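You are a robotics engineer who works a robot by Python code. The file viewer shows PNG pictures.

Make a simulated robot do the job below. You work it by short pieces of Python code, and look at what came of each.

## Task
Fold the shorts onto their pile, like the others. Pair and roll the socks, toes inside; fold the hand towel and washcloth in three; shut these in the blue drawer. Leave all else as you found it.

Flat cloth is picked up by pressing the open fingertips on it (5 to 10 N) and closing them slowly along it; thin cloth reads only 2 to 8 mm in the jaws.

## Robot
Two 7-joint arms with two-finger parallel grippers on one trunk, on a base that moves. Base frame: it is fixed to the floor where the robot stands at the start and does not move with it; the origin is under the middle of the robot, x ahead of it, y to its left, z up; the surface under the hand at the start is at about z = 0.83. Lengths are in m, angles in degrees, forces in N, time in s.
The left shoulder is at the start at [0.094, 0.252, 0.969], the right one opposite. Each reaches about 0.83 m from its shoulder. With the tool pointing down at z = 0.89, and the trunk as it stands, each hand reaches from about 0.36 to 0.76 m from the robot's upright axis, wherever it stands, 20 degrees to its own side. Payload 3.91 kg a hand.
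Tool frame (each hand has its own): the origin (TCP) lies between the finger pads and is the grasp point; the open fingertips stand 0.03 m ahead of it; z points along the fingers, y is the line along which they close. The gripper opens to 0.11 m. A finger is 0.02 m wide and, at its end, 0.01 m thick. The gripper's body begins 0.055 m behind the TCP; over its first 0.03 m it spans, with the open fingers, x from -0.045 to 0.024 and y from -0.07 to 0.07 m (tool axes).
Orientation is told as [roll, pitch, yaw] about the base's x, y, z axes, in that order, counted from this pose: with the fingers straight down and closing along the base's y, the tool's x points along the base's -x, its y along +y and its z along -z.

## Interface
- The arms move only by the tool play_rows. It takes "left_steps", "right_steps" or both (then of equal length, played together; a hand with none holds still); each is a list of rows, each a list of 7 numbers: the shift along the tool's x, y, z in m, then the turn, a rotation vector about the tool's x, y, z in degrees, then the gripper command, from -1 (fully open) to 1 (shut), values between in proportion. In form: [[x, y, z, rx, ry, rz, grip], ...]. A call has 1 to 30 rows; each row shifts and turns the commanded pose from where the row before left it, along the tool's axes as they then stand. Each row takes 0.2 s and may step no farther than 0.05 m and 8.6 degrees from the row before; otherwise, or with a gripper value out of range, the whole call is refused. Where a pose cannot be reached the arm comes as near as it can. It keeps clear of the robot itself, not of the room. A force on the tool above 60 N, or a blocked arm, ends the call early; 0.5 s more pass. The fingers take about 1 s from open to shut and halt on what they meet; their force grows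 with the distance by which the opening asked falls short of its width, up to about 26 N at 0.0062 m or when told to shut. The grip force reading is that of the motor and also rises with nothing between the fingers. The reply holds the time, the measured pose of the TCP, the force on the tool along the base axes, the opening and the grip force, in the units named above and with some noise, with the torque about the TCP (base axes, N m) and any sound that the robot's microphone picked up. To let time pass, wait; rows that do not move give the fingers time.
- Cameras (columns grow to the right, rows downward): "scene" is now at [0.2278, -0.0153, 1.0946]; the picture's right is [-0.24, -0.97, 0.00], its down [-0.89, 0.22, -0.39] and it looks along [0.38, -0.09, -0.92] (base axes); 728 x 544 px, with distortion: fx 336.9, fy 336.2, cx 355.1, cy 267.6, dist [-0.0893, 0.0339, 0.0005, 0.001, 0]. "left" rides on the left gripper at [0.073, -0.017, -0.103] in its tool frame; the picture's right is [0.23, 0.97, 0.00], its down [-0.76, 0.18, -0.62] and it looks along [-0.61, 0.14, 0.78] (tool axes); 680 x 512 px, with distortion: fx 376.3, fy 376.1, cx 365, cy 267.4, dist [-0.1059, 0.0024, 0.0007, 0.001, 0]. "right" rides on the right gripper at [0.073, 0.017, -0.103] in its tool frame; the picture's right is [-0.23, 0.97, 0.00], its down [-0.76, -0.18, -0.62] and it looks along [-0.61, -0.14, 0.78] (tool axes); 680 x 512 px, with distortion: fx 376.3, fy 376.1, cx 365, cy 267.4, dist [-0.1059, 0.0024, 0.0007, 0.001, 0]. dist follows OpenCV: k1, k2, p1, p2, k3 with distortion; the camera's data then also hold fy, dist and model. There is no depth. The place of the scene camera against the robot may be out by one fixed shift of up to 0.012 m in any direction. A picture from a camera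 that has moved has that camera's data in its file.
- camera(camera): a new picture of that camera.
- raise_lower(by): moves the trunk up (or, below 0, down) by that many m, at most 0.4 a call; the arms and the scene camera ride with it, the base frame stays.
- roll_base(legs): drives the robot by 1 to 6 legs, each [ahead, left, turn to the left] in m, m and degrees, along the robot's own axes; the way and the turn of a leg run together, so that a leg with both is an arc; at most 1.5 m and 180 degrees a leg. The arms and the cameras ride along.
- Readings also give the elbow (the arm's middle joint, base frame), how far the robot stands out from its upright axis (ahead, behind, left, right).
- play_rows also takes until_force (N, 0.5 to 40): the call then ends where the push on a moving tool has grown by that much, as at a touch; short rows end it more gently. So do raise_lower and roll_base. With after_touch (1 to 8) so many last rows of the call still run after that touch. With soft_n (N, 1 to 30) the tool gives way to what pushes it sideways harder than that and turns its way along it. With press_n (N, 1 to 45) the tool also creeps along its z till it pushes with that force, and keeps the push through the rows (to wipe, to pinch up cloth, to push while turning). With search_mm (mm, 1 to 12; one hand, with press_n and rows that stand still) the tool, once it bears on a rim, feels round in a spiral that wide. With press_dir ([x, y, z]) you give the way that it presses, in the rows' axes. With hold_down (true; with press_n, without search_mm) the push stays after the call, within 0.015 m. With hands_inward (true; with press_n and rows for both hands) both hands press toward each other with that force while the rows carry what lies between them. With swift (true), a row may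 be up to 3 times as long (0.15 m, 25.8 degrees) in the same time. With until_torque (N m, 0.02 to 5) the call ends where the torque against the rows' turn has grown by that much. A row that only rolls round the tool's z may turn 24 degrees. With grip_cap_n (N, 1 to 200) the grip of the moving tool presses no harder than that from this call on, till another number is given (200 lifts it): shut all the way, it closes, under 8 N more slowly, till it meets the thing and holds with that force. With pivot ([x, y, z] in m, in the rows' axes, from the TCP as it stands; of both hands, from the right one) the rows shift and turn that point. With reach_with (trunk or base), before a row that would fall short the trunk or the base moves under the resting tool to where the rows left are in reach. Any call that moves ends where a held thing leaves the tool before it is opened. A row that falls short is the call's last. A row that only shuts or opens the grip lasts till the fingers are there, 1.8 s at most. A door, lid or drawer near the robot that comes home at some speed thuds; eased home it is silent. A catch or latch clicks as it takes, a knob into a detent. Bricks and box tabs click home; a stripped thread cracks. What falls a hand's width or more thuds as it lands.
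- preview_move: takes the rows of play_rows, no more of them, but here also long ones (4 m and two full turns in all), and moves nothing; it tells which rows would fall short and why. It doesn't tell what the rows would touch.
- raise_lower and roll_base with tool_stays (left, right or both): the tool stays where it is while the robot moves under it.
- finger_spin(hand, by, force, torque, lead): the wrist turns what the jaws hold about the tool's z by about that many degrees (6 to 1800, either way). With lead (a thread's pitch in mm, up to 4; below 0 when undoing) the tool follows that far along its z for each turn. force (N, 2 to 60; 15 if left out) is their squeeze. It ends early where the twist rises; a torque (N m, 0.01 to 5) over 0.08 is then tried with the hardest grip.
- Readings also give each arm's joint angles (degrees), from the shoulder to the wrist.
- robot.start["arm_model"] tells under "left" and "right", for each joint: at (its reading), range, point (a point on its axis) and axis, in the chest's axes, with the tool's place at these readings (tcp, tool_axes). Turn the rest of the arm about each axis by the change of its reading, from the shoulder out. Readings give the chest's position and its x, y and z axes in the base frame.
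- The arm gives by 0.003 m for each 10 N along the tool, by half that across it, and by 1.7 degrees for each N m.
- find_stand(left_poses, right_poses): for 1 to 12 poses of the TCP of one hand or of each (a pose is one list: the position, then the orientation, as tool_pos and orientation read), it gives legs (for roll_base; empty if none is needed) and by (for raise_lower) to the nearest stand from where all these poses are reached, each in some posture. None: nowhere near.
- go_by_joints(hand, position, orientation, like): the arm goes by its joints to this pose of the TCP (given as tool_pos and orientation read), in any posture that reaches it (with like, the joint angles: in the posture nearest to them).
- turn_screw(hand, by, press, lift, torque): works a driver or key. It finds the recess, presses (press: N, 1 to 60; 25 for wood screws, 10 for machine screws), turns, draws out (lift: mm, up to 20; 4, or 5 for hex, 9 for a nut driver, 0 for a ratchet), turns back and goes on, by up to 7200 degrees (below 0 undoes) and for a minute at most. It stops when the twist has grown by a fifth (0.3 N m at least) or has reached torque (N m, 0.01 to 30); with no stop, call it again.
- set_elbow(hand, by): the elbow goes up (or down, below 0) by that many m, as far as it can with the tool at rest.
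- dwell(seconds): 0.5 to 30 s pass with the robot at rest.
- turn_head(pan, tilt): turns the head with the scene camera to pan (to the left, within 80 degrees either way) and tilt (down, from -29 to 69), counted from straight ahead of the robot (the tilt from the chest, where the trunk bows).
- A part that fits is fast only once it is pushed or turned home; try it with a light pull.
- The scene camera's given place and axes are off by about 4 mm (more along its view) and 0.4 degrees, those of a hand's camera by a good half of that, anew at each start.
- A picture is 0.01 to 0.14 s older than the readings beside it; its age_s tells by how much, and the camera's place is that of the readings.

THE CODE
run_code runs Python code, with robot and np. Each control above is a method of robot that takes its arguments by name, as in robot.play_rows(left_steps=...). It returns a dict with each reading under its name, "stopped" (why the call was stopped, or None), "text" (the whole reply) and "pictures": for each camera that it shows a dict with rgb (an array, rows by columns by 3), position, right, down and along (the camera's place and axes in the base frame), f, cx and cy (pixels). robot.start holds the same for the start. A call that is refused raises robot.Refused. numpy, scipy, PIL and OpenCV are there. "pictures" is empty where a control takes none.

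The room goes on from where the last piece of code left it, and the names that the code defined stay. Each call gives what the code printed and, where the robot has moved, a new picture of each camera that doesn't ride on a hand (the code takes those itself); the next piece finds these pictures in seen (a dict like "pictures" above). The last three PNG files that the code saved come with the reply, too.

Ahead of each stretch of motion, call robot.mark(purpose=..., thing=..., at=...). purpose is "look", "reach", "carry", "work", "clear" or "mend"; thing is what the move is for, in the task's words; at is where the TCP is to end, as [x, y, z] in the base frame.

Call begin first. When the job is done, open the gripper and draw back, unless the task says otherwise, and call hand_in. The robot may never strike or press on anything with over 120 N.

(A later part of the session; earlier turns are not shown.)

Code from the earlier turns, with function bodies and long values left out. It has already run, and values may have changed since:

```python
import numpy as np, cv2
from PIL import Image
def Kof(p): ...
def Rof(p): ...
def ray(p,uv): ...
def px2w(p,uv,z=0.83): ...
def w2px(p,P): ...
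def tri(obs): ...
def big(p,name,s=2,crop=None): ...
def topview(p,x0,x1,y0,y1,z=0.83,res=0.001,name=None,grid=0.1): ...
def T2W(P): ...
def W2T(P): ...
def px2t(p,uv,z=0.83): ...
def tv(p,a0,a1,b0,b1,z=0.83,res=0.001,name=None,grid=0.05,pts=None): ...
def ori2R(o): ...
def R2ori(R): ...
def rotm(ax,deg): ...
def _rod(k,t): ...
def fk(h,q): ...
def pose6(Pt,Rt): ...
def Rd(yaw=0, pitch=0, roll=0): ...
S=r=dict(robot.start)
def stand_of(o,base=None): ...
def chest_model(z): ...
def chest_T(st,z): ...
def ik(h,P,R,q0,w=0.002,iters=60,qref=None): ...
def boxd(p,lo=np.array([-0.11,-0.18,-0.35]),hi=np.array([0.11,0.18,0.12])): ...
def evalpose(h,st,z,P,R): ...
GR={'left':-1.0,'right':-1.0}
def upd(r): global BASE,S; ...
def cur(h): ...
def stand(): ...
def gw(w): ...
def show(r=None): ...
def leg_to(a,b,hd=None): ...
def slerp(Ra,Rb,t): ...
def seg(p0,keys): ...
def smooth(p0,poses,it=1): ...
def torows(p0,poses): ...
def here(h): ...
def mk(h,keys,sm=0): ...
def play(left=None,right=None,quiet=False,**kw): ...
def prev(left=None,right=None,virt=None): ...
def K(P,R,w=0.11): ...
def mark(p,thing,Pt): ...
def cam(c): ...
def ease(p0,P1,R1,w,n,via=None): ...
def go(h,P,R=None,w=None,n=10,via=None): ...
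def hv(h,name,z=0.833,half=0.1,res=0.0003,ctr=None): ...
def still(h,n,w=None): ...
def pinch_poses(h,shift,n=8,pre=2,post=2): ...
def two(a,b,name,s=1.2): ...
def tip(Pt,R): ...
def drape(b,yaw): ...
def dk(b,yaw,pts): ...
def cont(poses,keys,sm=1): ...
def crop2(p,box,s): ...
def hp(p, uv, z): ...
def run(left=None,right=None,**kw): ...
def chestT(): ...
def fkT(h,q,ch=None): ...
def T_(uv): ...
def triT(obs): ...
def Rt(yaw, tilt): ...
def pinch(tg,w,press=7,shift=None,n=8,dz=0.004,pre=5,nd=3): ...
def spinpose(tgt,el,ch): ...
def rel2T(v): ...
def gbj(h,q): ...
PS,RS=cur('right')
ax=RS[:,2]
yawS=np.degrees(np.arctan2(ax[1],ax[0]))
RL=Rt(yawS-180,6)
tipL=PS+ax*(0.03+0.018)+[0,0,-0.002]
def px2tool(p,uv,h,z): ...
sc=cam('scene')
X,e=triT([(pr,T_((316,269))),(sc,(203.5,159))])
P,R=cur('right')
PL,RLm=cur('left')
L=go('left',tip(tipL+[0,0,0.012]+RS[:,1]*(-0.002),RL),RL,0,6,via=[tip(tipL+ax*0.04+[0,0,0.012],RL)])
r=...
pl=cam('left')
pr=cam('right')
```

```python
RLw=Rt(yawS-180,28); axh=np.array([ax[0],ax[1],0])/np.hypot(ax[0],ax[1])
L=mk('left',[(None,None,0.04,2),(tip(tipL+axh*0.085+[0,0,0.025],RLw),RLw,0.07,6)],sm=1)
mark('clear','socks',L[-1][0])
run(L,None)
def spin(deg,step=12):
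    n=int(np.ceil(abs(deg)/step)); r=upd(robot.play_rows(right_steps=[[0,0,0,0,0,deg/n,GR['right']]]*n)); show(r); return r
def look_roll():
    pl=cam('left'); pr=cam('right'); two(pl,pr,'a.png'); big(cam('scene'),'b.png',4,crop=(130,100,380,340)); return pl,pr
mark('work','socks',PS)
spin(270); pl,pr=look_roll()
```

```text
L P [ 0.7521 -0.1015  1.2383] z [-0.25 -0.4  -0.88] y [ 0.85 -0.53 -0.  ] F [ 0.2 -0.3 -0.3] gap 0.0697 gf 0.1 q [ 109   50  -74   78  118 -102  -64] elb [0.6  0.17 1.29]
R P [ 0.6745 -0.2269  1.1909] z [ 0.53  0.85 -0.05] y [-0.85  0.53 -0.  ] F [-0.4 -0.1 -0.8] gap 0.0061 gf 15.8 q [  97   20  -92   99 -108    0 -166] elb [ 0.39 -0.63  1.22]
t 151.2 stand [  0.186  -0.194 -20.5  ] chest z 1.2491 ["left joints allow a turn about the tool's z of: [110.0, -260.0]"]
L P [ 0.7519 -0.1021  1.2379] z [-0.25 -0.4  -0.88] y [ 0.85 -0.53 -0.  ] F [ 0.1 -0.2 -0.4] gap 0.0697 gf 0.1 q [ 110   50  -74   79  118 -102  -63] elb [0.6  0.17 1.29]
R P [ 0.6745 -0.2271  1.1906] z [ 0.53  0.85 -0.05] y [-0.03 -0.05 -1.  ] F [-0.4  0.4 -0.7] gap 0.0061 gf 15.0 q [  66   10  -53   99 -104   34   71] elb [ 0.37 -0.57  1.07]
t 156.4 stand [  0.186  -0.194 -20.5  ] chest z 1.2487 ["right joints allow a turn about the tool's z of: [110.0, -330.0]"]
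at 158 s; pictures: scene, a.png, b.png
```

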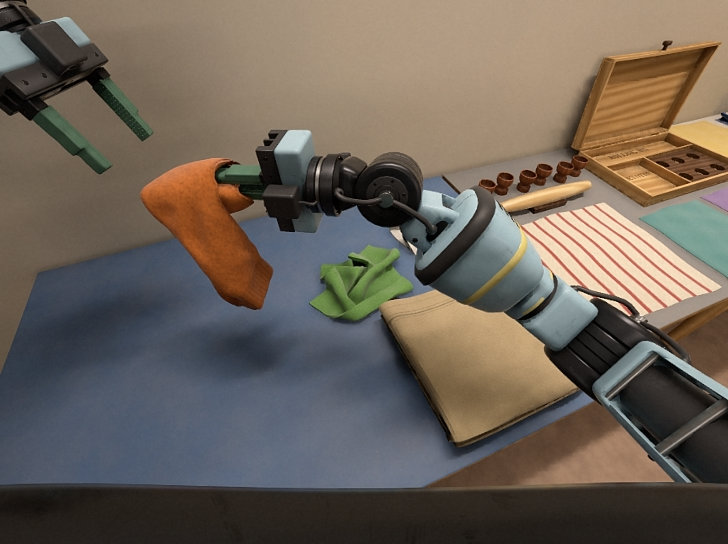

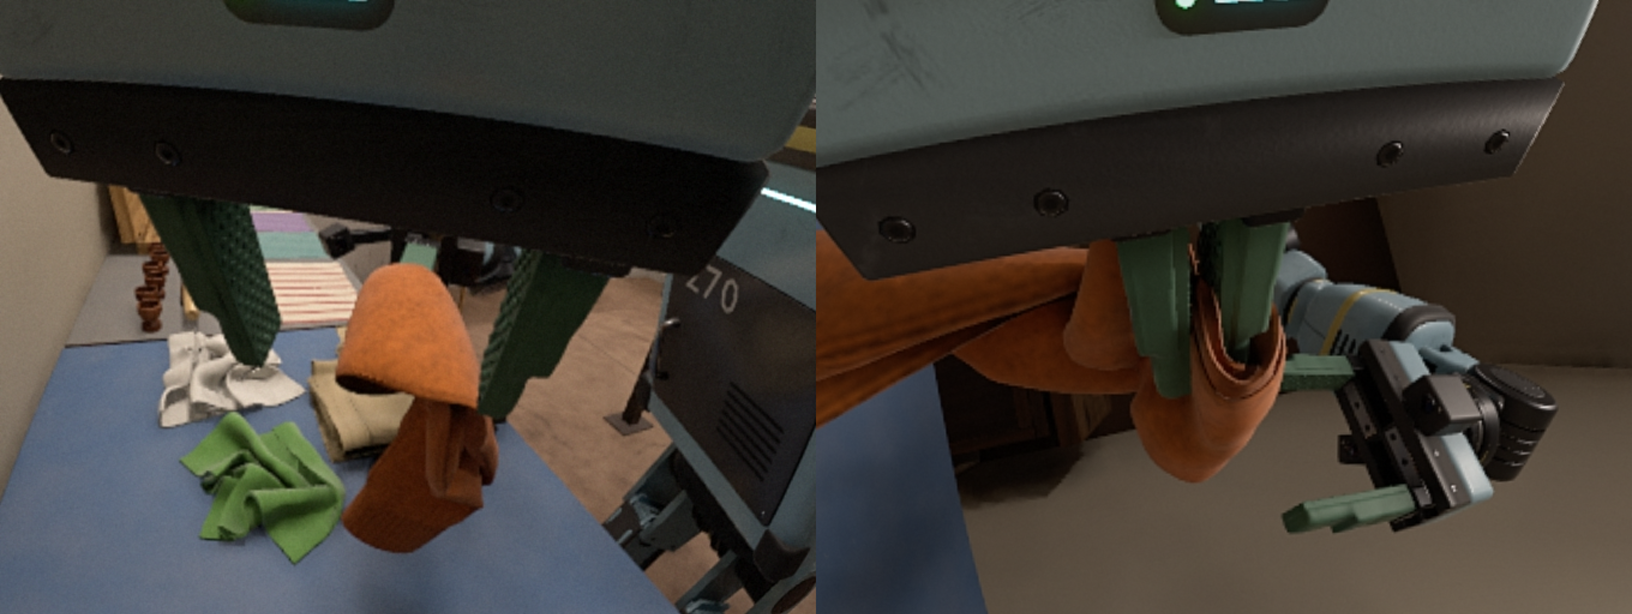

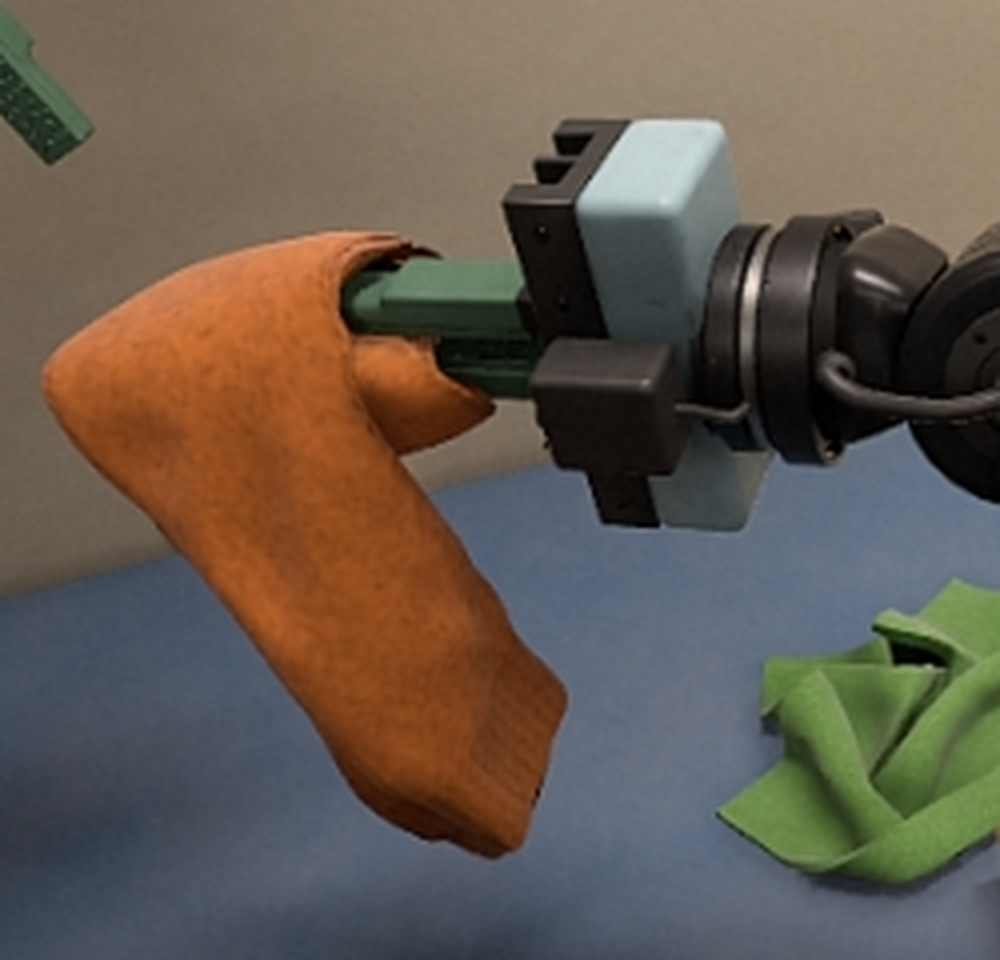

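```python
def psi_of(R):
    dn=-(np.array([0,0,1.])-R[2,2]*R[:,2]); return -np.degrees(np.arctan2(dn@R[:,1],dn@R[:,0]))%360
def spin_q(P,el,psi,frac=None):
    x,p,R,pts,s,c=spinpose(np.array(P),el,chestT()); sm=psi+s-180
    j7=min(168,max(sm/2,S['right_joint angles'][6])); j5=sm-j7
    return np.r_[x,j5,0,j7]
def simj(q1):
    q0=np.array(S['right_joint angles'])
    for t in np.linspace(0,1,6):
        p,R,pts,_=fkT('right',q0+(q1-q0)*t); print(round(t,1),p,np.round(R[:,2],2),round(psi_of(R)),'elbow',np.round(pts[3],2))
q1=spin_q(PS,14,380); q1[6]+=30; q1[4]-=30; print(q1); simj(q1)
r=gbj('right',q1); pl,pr=look_roll()
```

```text
[ 70.1757  15.8913 -69.3846  98.6695 -19.8881   0.     101.2   ]
0.0 [ 0.6747 -0.2274  1.1904] [ 0.53  0.85 -0.05] 270 elbow [ 0.37 -0.57  1.07]
0.2 [ 0.6563 -0.2133  1.2024] [0.44 0.9  0.06] 290 elbow [ 0.36 -0.58  1.07]
0.4 [ 0.6479 -0.2089  1.2125] [0.41 0.9  0.17] 310 elbow [ 0.36 -0.58  1.07]
0.6 [ 0.6499 -0.2116  1.2163] [0.43 0.87 0.25] 333 elbow [ 0.36 -0.59  1.08]
0.8 [ 0.6602 -0.2184  1.2099] [0.49 0.82 0.28] 356 elbow [ 0.36 -0.59  1.08]
1.0 [ 0.6746 -0.227   1.1909] [0.58 0.77 0.24] 20 elbow [ 0.36 -0.6   1.08]
L P [ 0.7519 -0.1021  1.2379] z [-0.25 -0.4  -0.88] y [ 0.85 -0.53 -0.  ] F [ 0.2 -0.2 -0.4] gap 0.0697 gf 0.1 q [ 110   50  -74   79  118 -102  -63] elb [0.6  0.17 1.29]
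R P [ 0.6749 -0.2271  1.1911] z [0.59 0.77 0.24] y [-0.8   0.5   0.33] F [-0.  -0.3 -0.5] gap 0.0061 gf 14.9 q [ 70  16 -69  99 -28   0 109] elb [ 0.36 -0.6   1.08]
t 164.4 stand [  0.186  -0.194 -20.5  ] chest z 1.2486 []
at 165 s; pictures: scene, a.png, b.png
```

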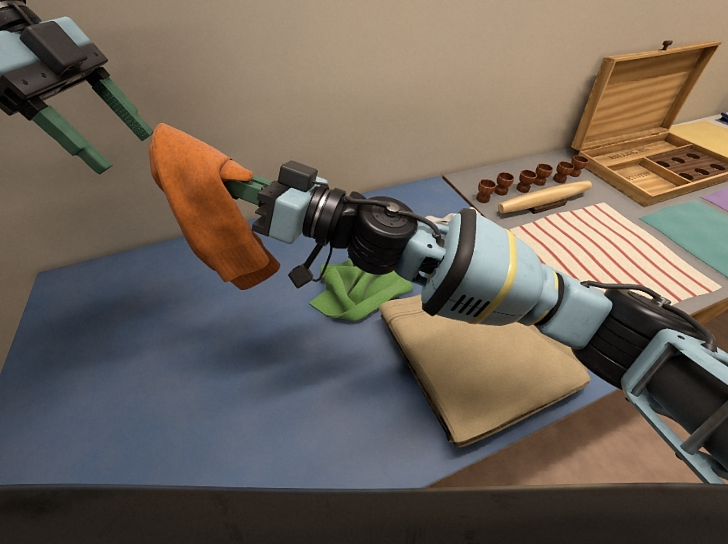

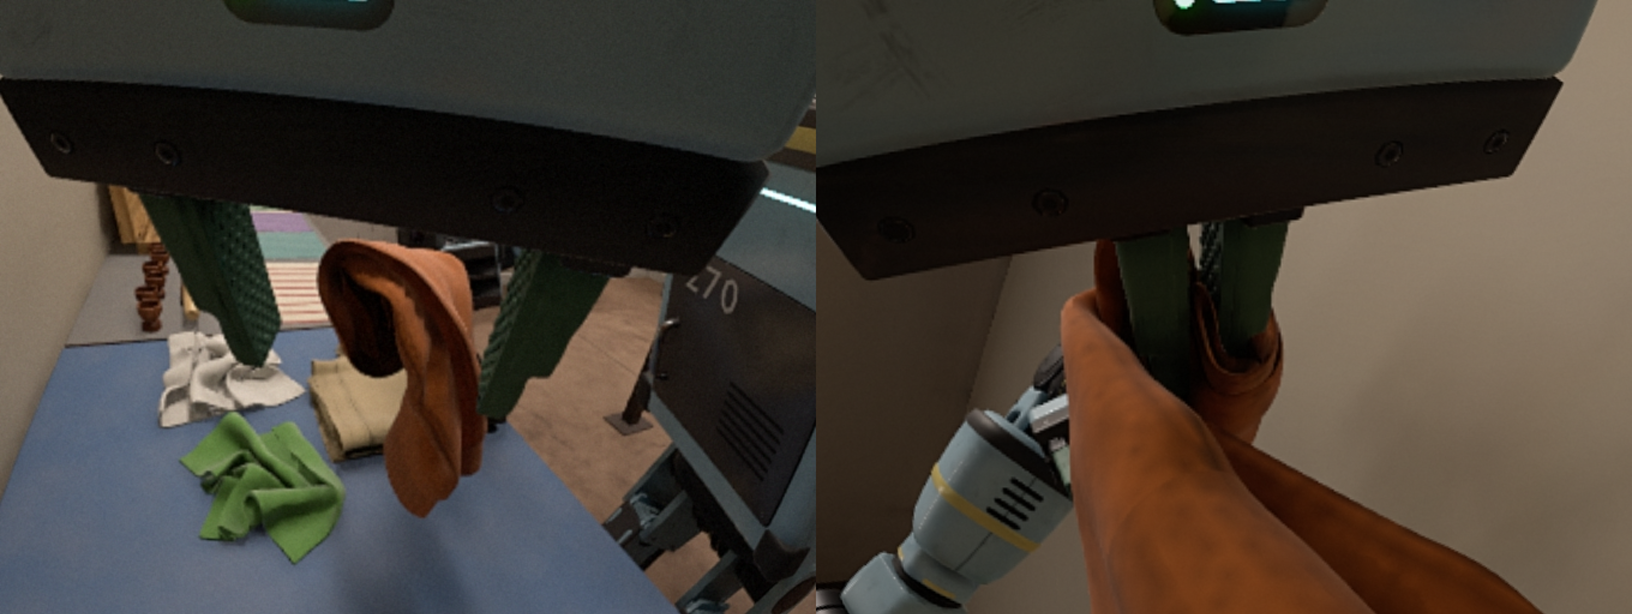

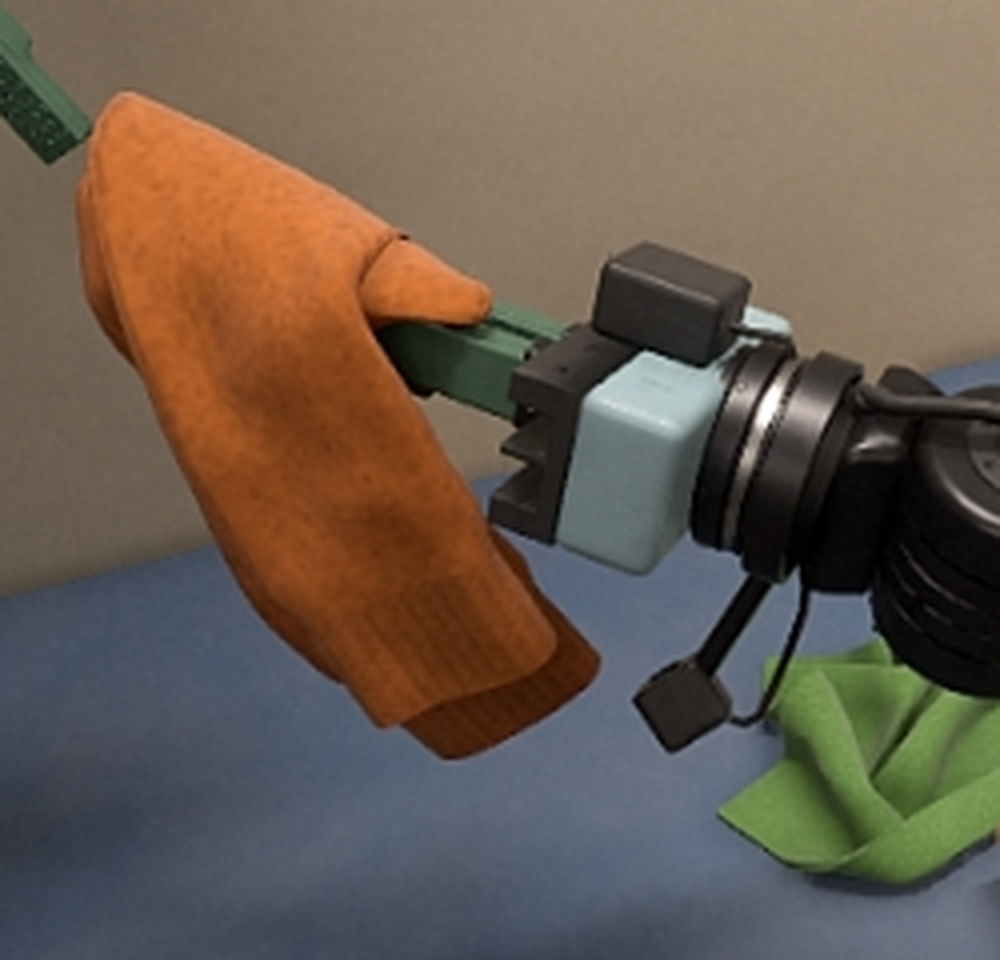

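```python
q1=spin_q(PS+[0,0,-0.05],-16,470); print(q1); simj(q1)
r=gbj('right',q1); pl,pr=look_roll()
```

```text
[ 108.3069   16.8409 -107.3712   97.3527   95.6574    0.      109.2   ]
0.0 [ 0.6745 -0.2264  1.1916] [0.58 0.77 0.24] 20 elbow [ 0.36 -0.6   1.08]
0.2 [ 0.6667 -0.2046  1.1864] [0.53 0.83 0.16] 38 elbow [ 0.38 -0.6   1.12]
0.4 [ 0.6621 -0.1934  1.1761] [0.5  0.87 0.05] 56 elbow [ 0.39 -0.61  1.16]
0.6 [ 0.6617 -0.1934  1.1631] [ 0.48  0.87 -0.06] 74 elbow [ 0.4  -0.61  1.2 ]
0.8 [ 0.666  -0.2047  1.1504] [ 0.49  0.86 -0.17] 92 elbow [ 0.4  -0.62  1.24]
1.0 [ 0.6746 -0.227   1.1408] [ 0.51  0.82 -0.28] 110 elbow [ 0.4  -0.62  1.28]
Traceback (most recent call last):
  File "code58", line 3, in <module>
    r=gbj('right',q1); pl,pr=look_roll()
  File "code50", line 7, in gbj
    r=upd(robot.go_by_joints(hand=h,position=[float(v) for v in T2W(P)],orientation=[float(v) for v in R2ori(RT@R)],like=[float(v) for v in q])); show(r); return r
          ~~~~~~~~~~~~~~~~~~^^^^^^^^^^^^^^^^^^^^^^^^^^^^^^^^^^^^^^^^^^^^^^^^^^^^^^^^^^^^^^^^^^^^^^^^^^^^^^^^^^^^^^^^^^^^^^^^^^^^^^^^^^^^^^^^^^^
Refused: it found no way there; nothing moved
at 165 s; pictures: scene
```

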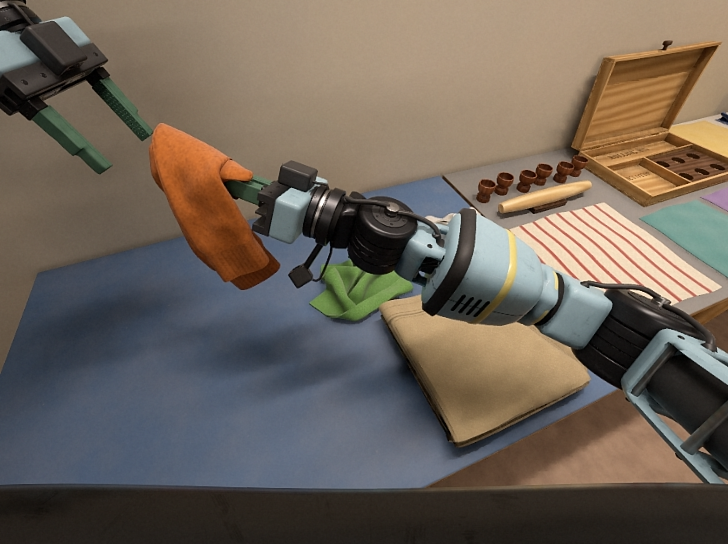

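```python
PB=PS-axh*0.05+[0,0,-0.03]
for el,psi in ((-16,470),(-12,450)):
    q1=spin_q(PB,el,psi); print(q1)
    try:
        r=gbj('right',q1); break
    except Exception as e: print(e)
pl,pr=look_roll()
```

```text
[ 112.3156   25.2842 -108.699   105.7565   96.8331    0.      109.2   ]
it found no way there; nothing moved
[ 106.133    26.886  -103.4411  105.7573   71.8957    0.      109.2   ]
L P [ 0.7518 -0.1021  1.2377] z [-0.25 -0.4  -0.88] y [ 0.85 -0.53 -0.  ] F [ 0.1 -0.3 -0.3] gap 0.0697 gf 0.2 q [ 109   50  -74   79  118 -102  -63] elb [0.6  0.17 1.29]
R P [ 0.6477 -0.2695  1.1604] z [ 0.53  0.82 -0.21] y [0.11 0.18 0.98] F [-0.  -0.1 -0.6] gap 0.0061 gf 14.5 q [ 106   27 -103  106   62    0  118] elb [ 0.36 -0.66  1.26]
t 168.6 stand [  0.186  -0.194 -20.5  ] chest z 1.249 []
at 170 s; pictures: scene, a.png, b.png
```

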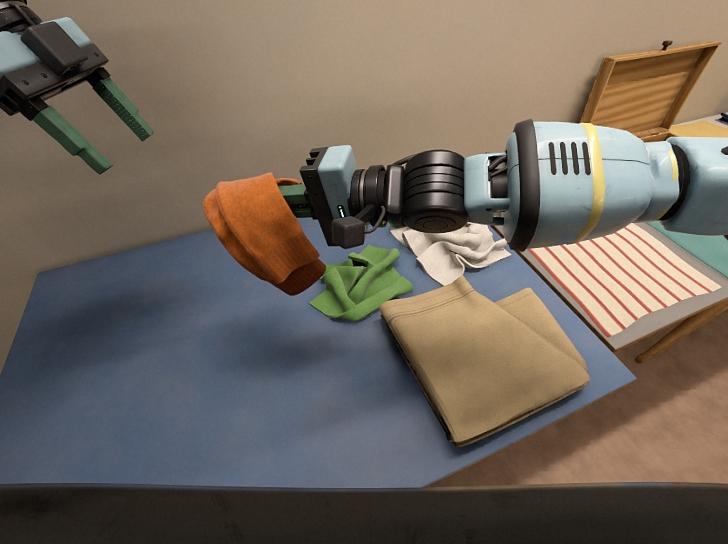

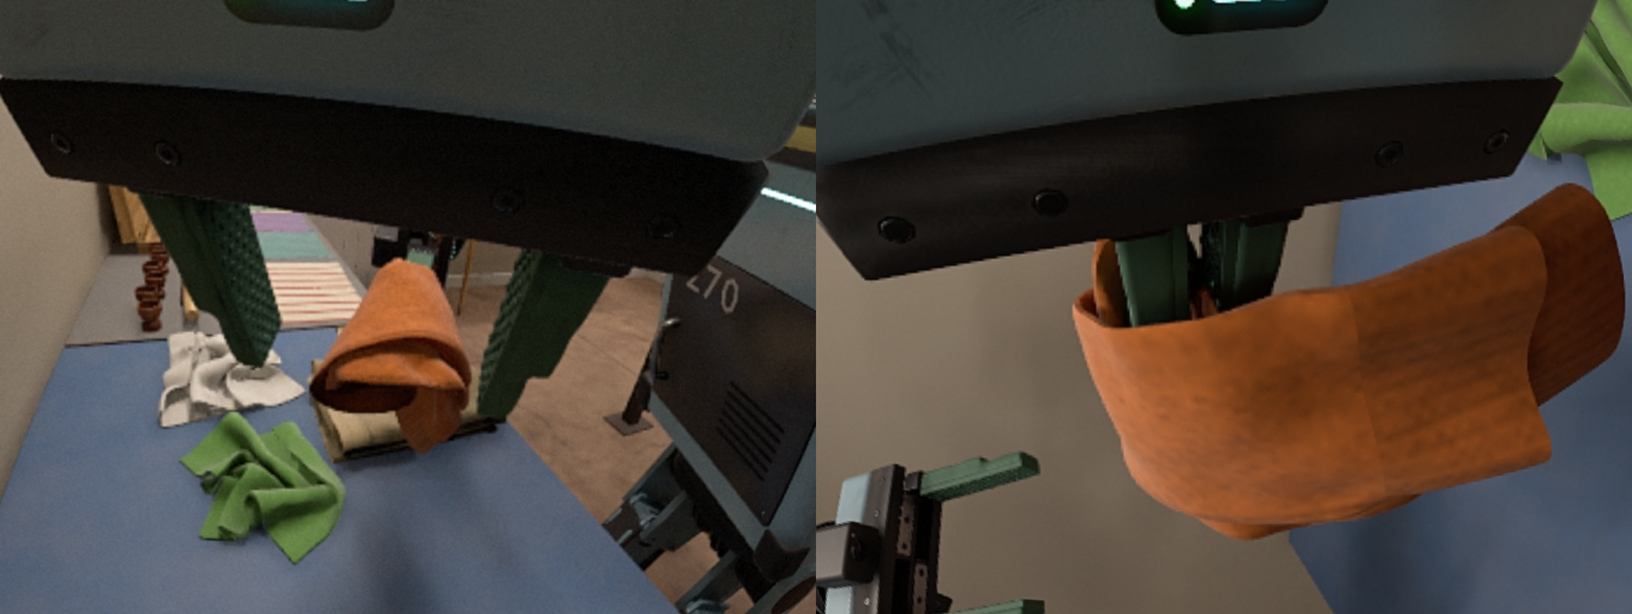

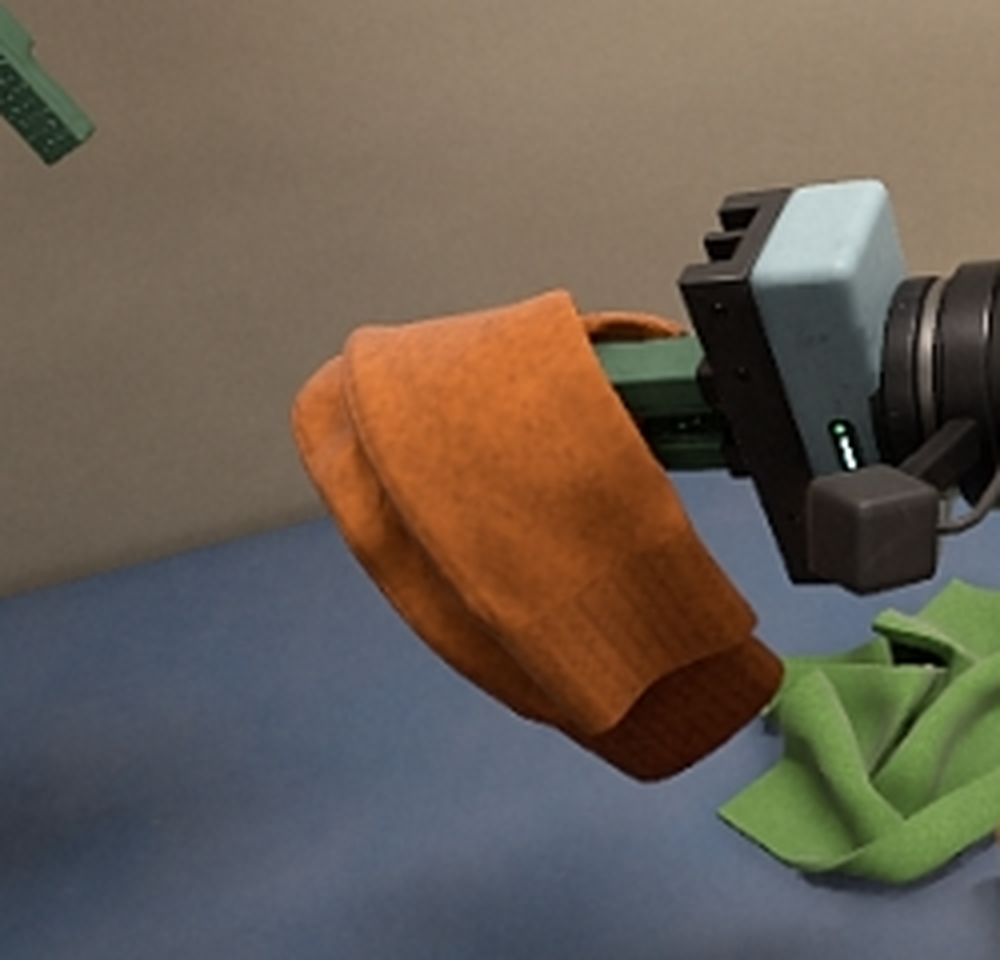

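```python
q0=np.array(S['right_joint angles']); q1=q0.copy(); q1[4]=160; q1[5]=0; q1[6]=168
try:
    r=gbj('right',q1)
except Exception as e:
    print(e); q2=(q0+q1)/2; r=gbj('right',q2); r=gbj('right',q1)
print(psi_of(cur('right')[1])); pl,pr=look_roll()
```

```text
it found no way there; nothing moved
L P [ 0.752  -0.1019  1.2376] z [-0.25 -0.4  -0.88] y [ 0.85 -0.53 -0.  ] F [ 0.1 -0.4 -0.5] gap 0.0697 gf 0.0 q [ 110   50  -74   79  118 -102  -63] elb [0.6  0.17 1.29]
R P [ 0.6481 -0.2684  1.1597] z [ 0.53  0.82 -0.21] y [ 0.84 -0.47  0.28] F [-0.7 -0.  -0.4] gap 0.0054 gf 26.0 q [ 107   26 -105  106  105    1  150] elb [ 0.36 -0.66  1.27]
t 176.0 stand [  0.186  -0.194 -20.5  ] chest z 1.2483 []
L P [ 0.752  -0.1021  1.2378] z [-0.25 -0.4  -0.88] y [ 0.85 -0.53 -0.  ] F [-0.1 -0.3 -0.2] gap 0.0697 gf 0.1 q [ 110   50  -74   79  118 -102  -63] elb [0.6  0.17 1.29]
R P [ 0.6487 -0.2692  1.1588] z [ 0.52  0.83 -0.2 ] y [ 0.37 -0.43 -0.82] F [-0.4 -0.1 -0.2] gap 0.0054 gf 25.7 q [ 105   27 -103  106  153    0  175] elb [ 0.36 -0.66  1.26]
t 178.4 stand [  0.186  -0.194 -20.5  ] chest z 1.2484 []
237.25217093899903
at 179 s; pictures: scene, a.png, b.png
```

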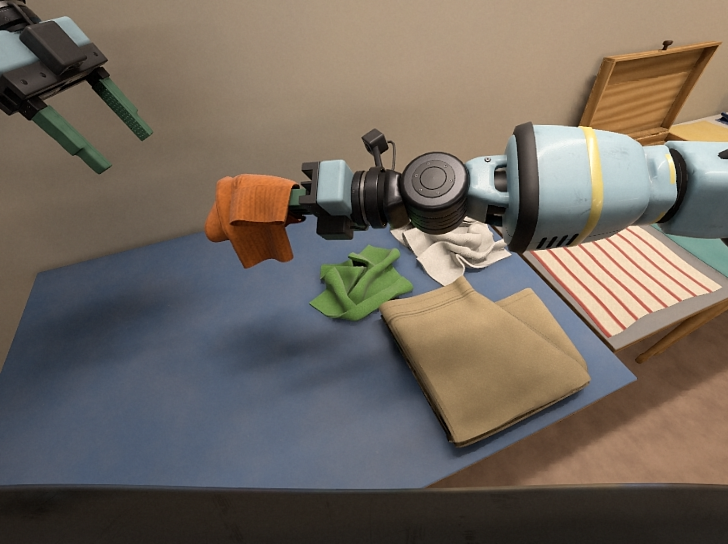

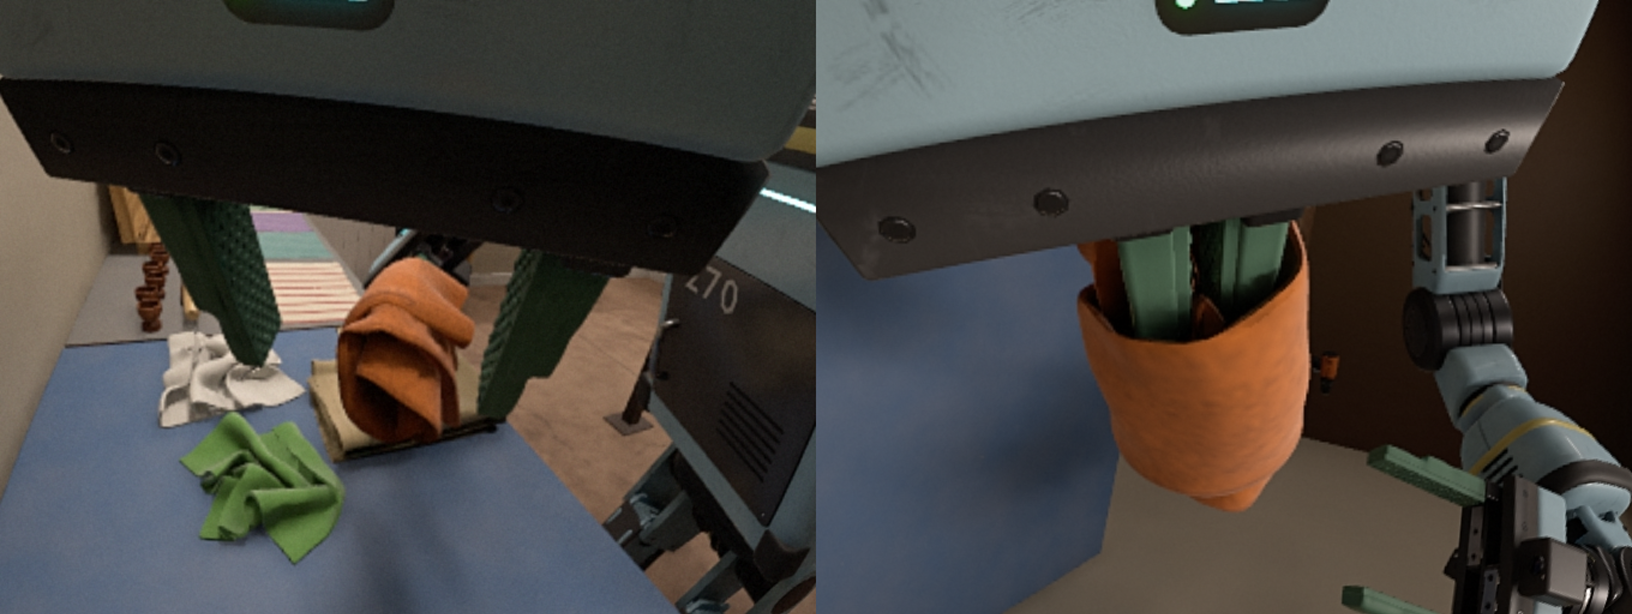

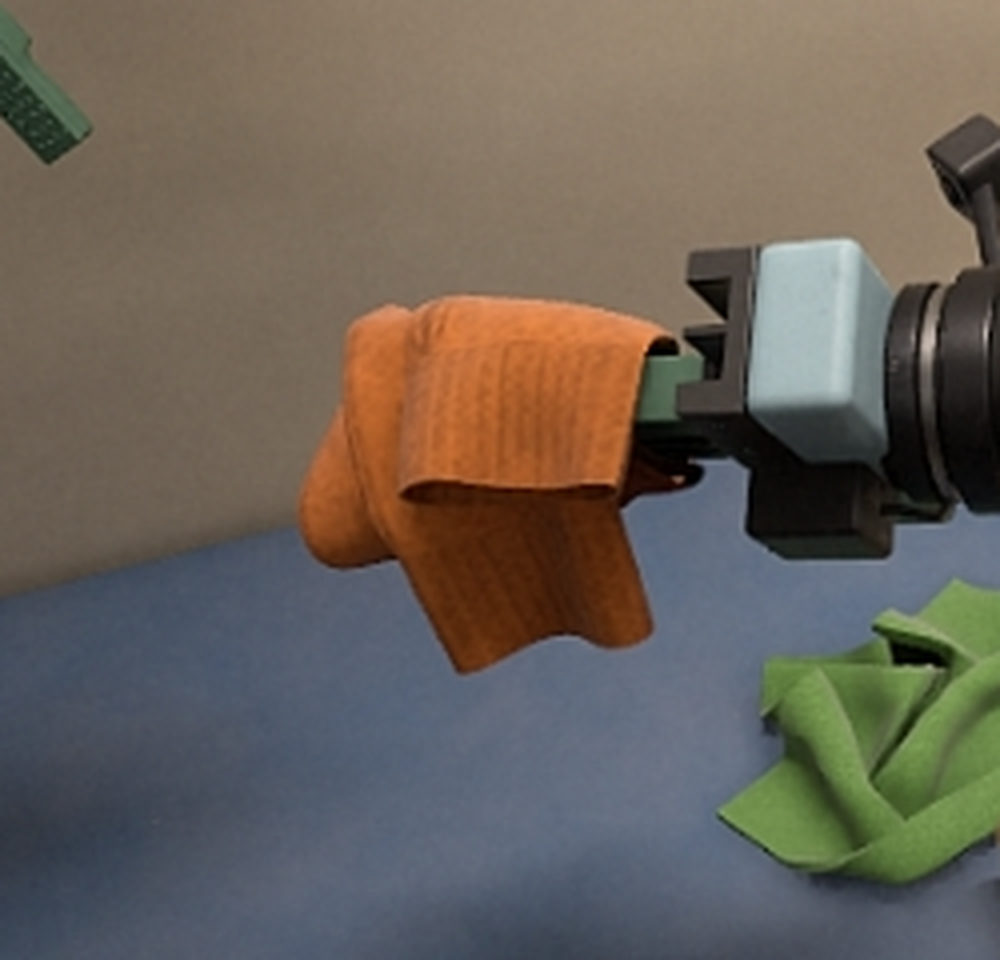

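```python
P2,R2=cur('right'); ax=R2[:,2]; yawS=np.degrees(np.arctan2(ax[1],ax[0]))
RLg=Rt(yawS-180,12)
PLg=P2+ax*(0.03+0.015)+RLg[:,2]*0.006
L=go('left',PLg,RLg,0.095,10,via=[PLg-RLg[:,2]*0.07+ax*0.03])
mark('reach','sock roll',PLg)
run(L,None); pl,pr=look_roll()
```

```text
L P [ 0.671  -0.2338  1.1435] z [-0.11 -0.18 -0.98] y [ 0.85 -0.53 -0.  ] F [ 0.1 -0.   0. ] gap 0.0945 gf 0.0 q [106  36 -82  97 103 -91 -39] elb [0.62 0.1  1.27]
R P [ 0.6484 -0.2692  1.1588] z [ 0.52  0.83 -0.2 ] y [ 0.37 -0.43 -0.82] F [-0.5 -0.4 -0.8] gap 0.0054 gf 26.3 q [ 105   27 -103  106  153    0  174] elb [ 0.36 -0.66  1.26]
t 181.3 stand [  0.186  -0.194 -20.5  ] chest z 1.2485 ["left joints allow a turn about the tool's z of: [130.0, -240.0]"]
at 182 s; pictures: scene, a.png, b.png
```

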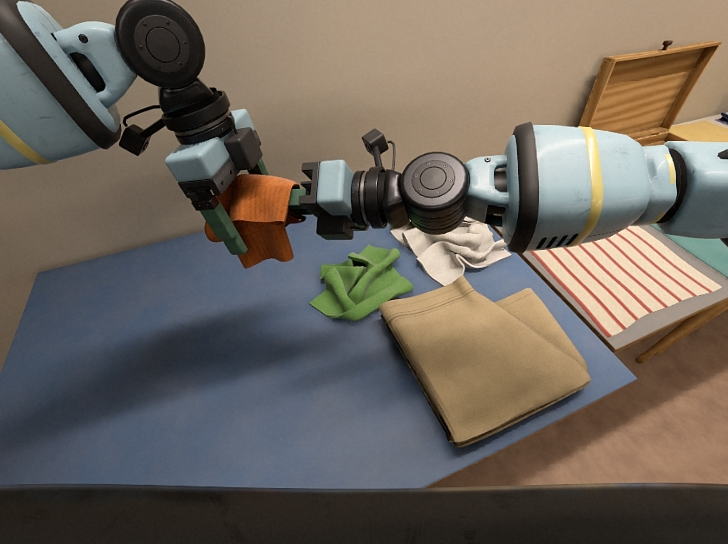

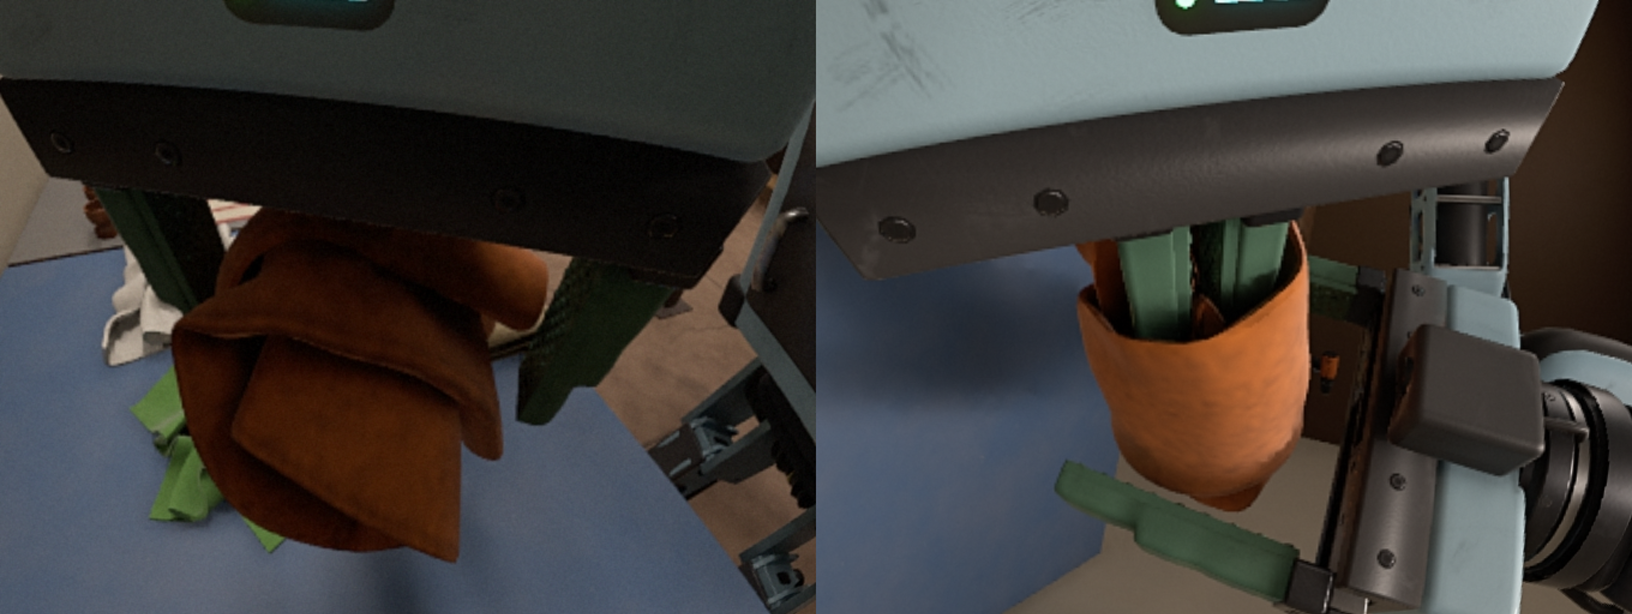

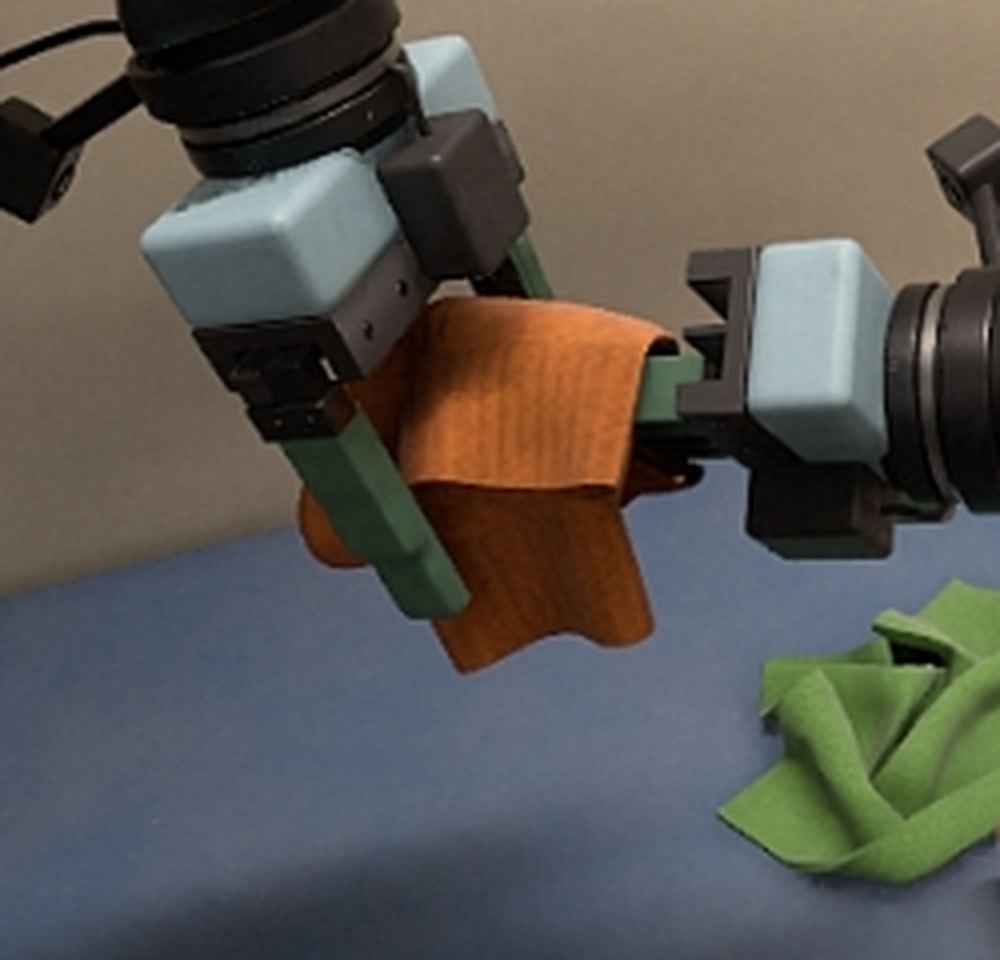

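```python
r=play(mk('left',[(None,None,0.022,8),(None,None,0.022,1)]),None,grip_cap_n=6); pl,pr=look_roll()
```

```text
L P [ 0.6719 -0.2333  1.1433] z [-0.11 -0.18 -0.98] y [ 0.85 -0.53 -0.  ] F [ 4.  -1.7  0.1] gap 0.0394 gf 4.4 q [106  36 -82  97 103 -91 -40] elb [0.62 0.1  1.27]
R P [ 0.6469 -0.2679  1.1583] z [ 0.52  0.83 -0.2 ] y [ 0.36 -0.43 -0.83] F [-4.3  1.3 -0.4] gap 0.0058 gf 26.2 q [ 105   27 -103  106  154    0  174] elb [ 0.36 -0.66  1.26]
t 192.3 stand [  0.186  -0.194 -20.5  ] chest z 1.2485 ["left joints allow a turn about the tool's z of: [130.0, -240.0]"]
at 193 s; pictures: scene, a.png, b.png
```

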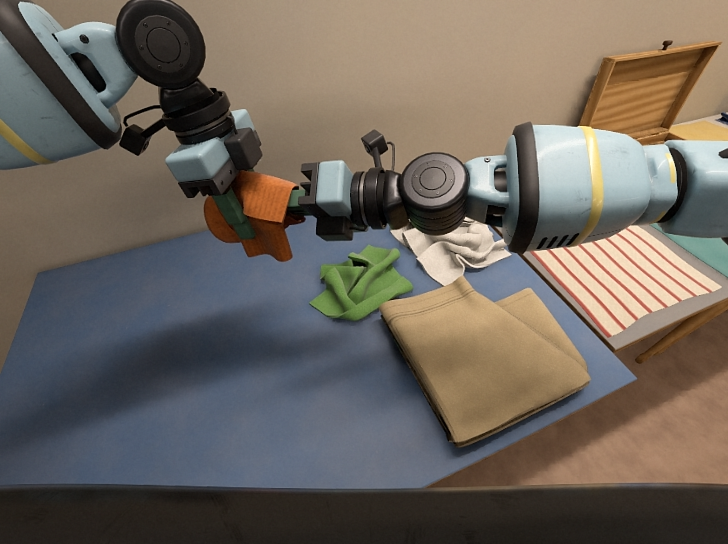

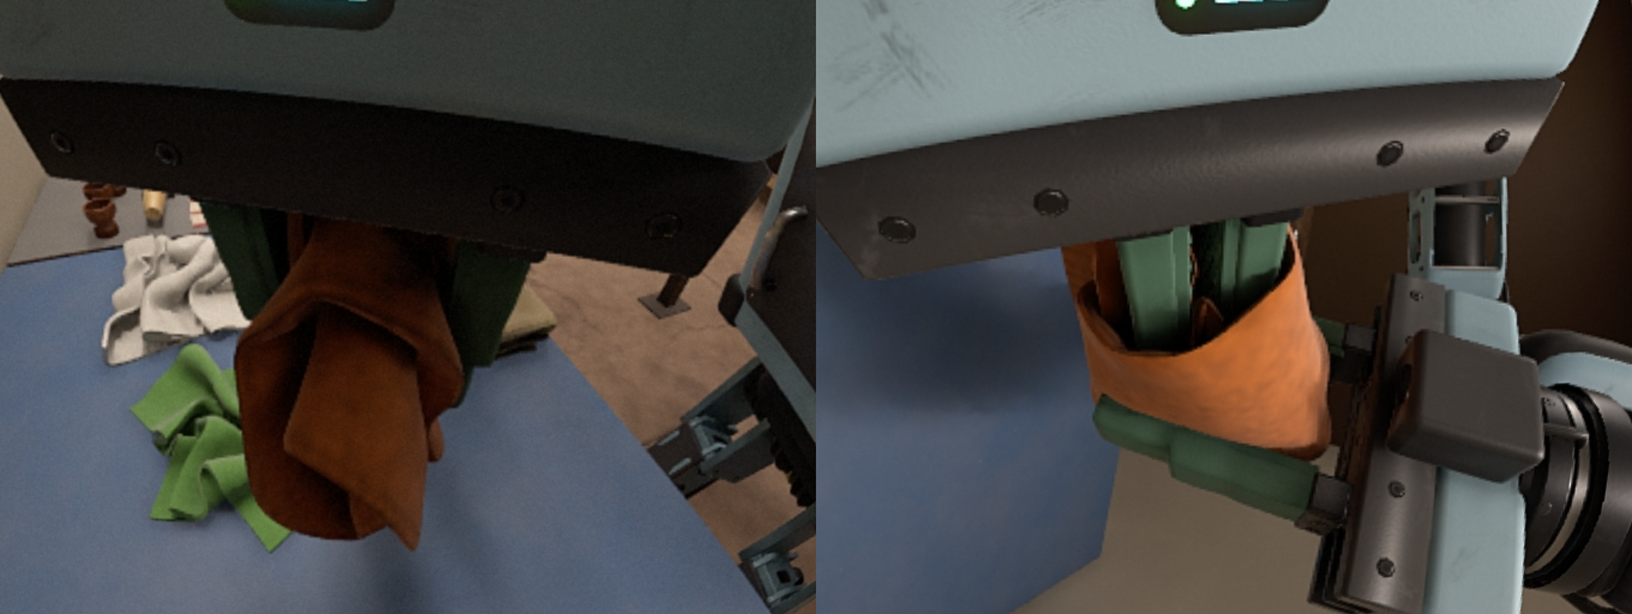

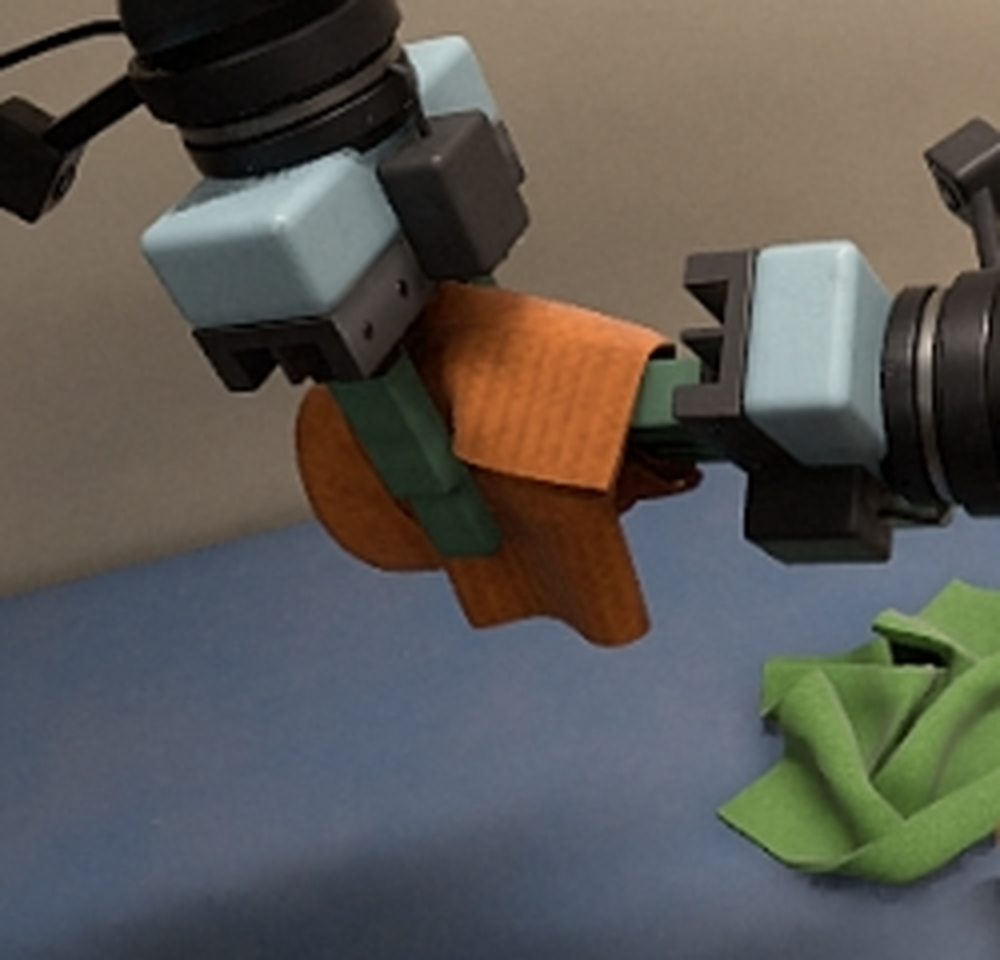

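```python
PL_,RL_=cur('left')
mark('carry','sock roll',PL_+ax*0.11)
play(mk('left',[(PL_+RL_[:,1]*0.004,None,0.018,2),(None,None,0.018,2)]),mk('right',[(None,None,0,2),(None,None,0.013,2)]))
PL_,RL_=cur('left')
r=play(mk('left',[(PL_+ax*0.025,None,0.018,6)]),None); pl,pr=look_roll()
```

```text
L P [ 0.6745 -0.2345  1.1441] z [-0.11 -0.17 -0.98] y [ 0.84 -0.53 -0.  ] F [-0.4  1.4  0.2] gap 0.0374 gf 4.0 q [106  36 -82  96 103 -91 -40] elb [0.62 0.09 1.27]
R P [ 0.6489 -0.2702  1.1582] z [ 0.53  0.82 -0.2 ] y [ 0.36 -0.43 -0.83] F [ 0.  -1.4 -0.7] gap 0.0122 gf 0.0 q [ 105   27 -103  106  154    0  174] elb [ 0.36 -0.66  1.26]
t 193.7 stand [  0.186  -0.194 -20.5  ] chest z 1.2485 ["left joints allow a turn about the tool's z of: [130.0, -240.0]", "right joints allow a turn about the tool's z of: [0.0, -360.0]"]
L P [ 0.6878 -0.2147  1.1383] z [-0.11 -0.17 -0.98] y [ 0.85 -0.53 -0.  ] F [-0.5 -0.8  0.3] gap 0.0235 gf 1.0 q [106  39 -82  96 103 -91 -43] elb [0.62 0.11 1.27]
R P [ 0.6482 -0.2687  1.1584] z [ 0.52  0.83 -0.2 ] y [ 0.36 -0.43 -0.83] F [-0.1  0.4 -0.7] gap 0.0129 gf 0.0 q [ 105   27 -103  106  154    0  174] elb [ 0.36 -0.66  1.26]
t 195.6 stand [  0.186  -0.194 -20.5  ] chest z 1.2485 ["left joints allow a turn about the tool's z of: [130.0, -220.0]"]
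at 197 s; pictures: scene, a.png, b.png
```

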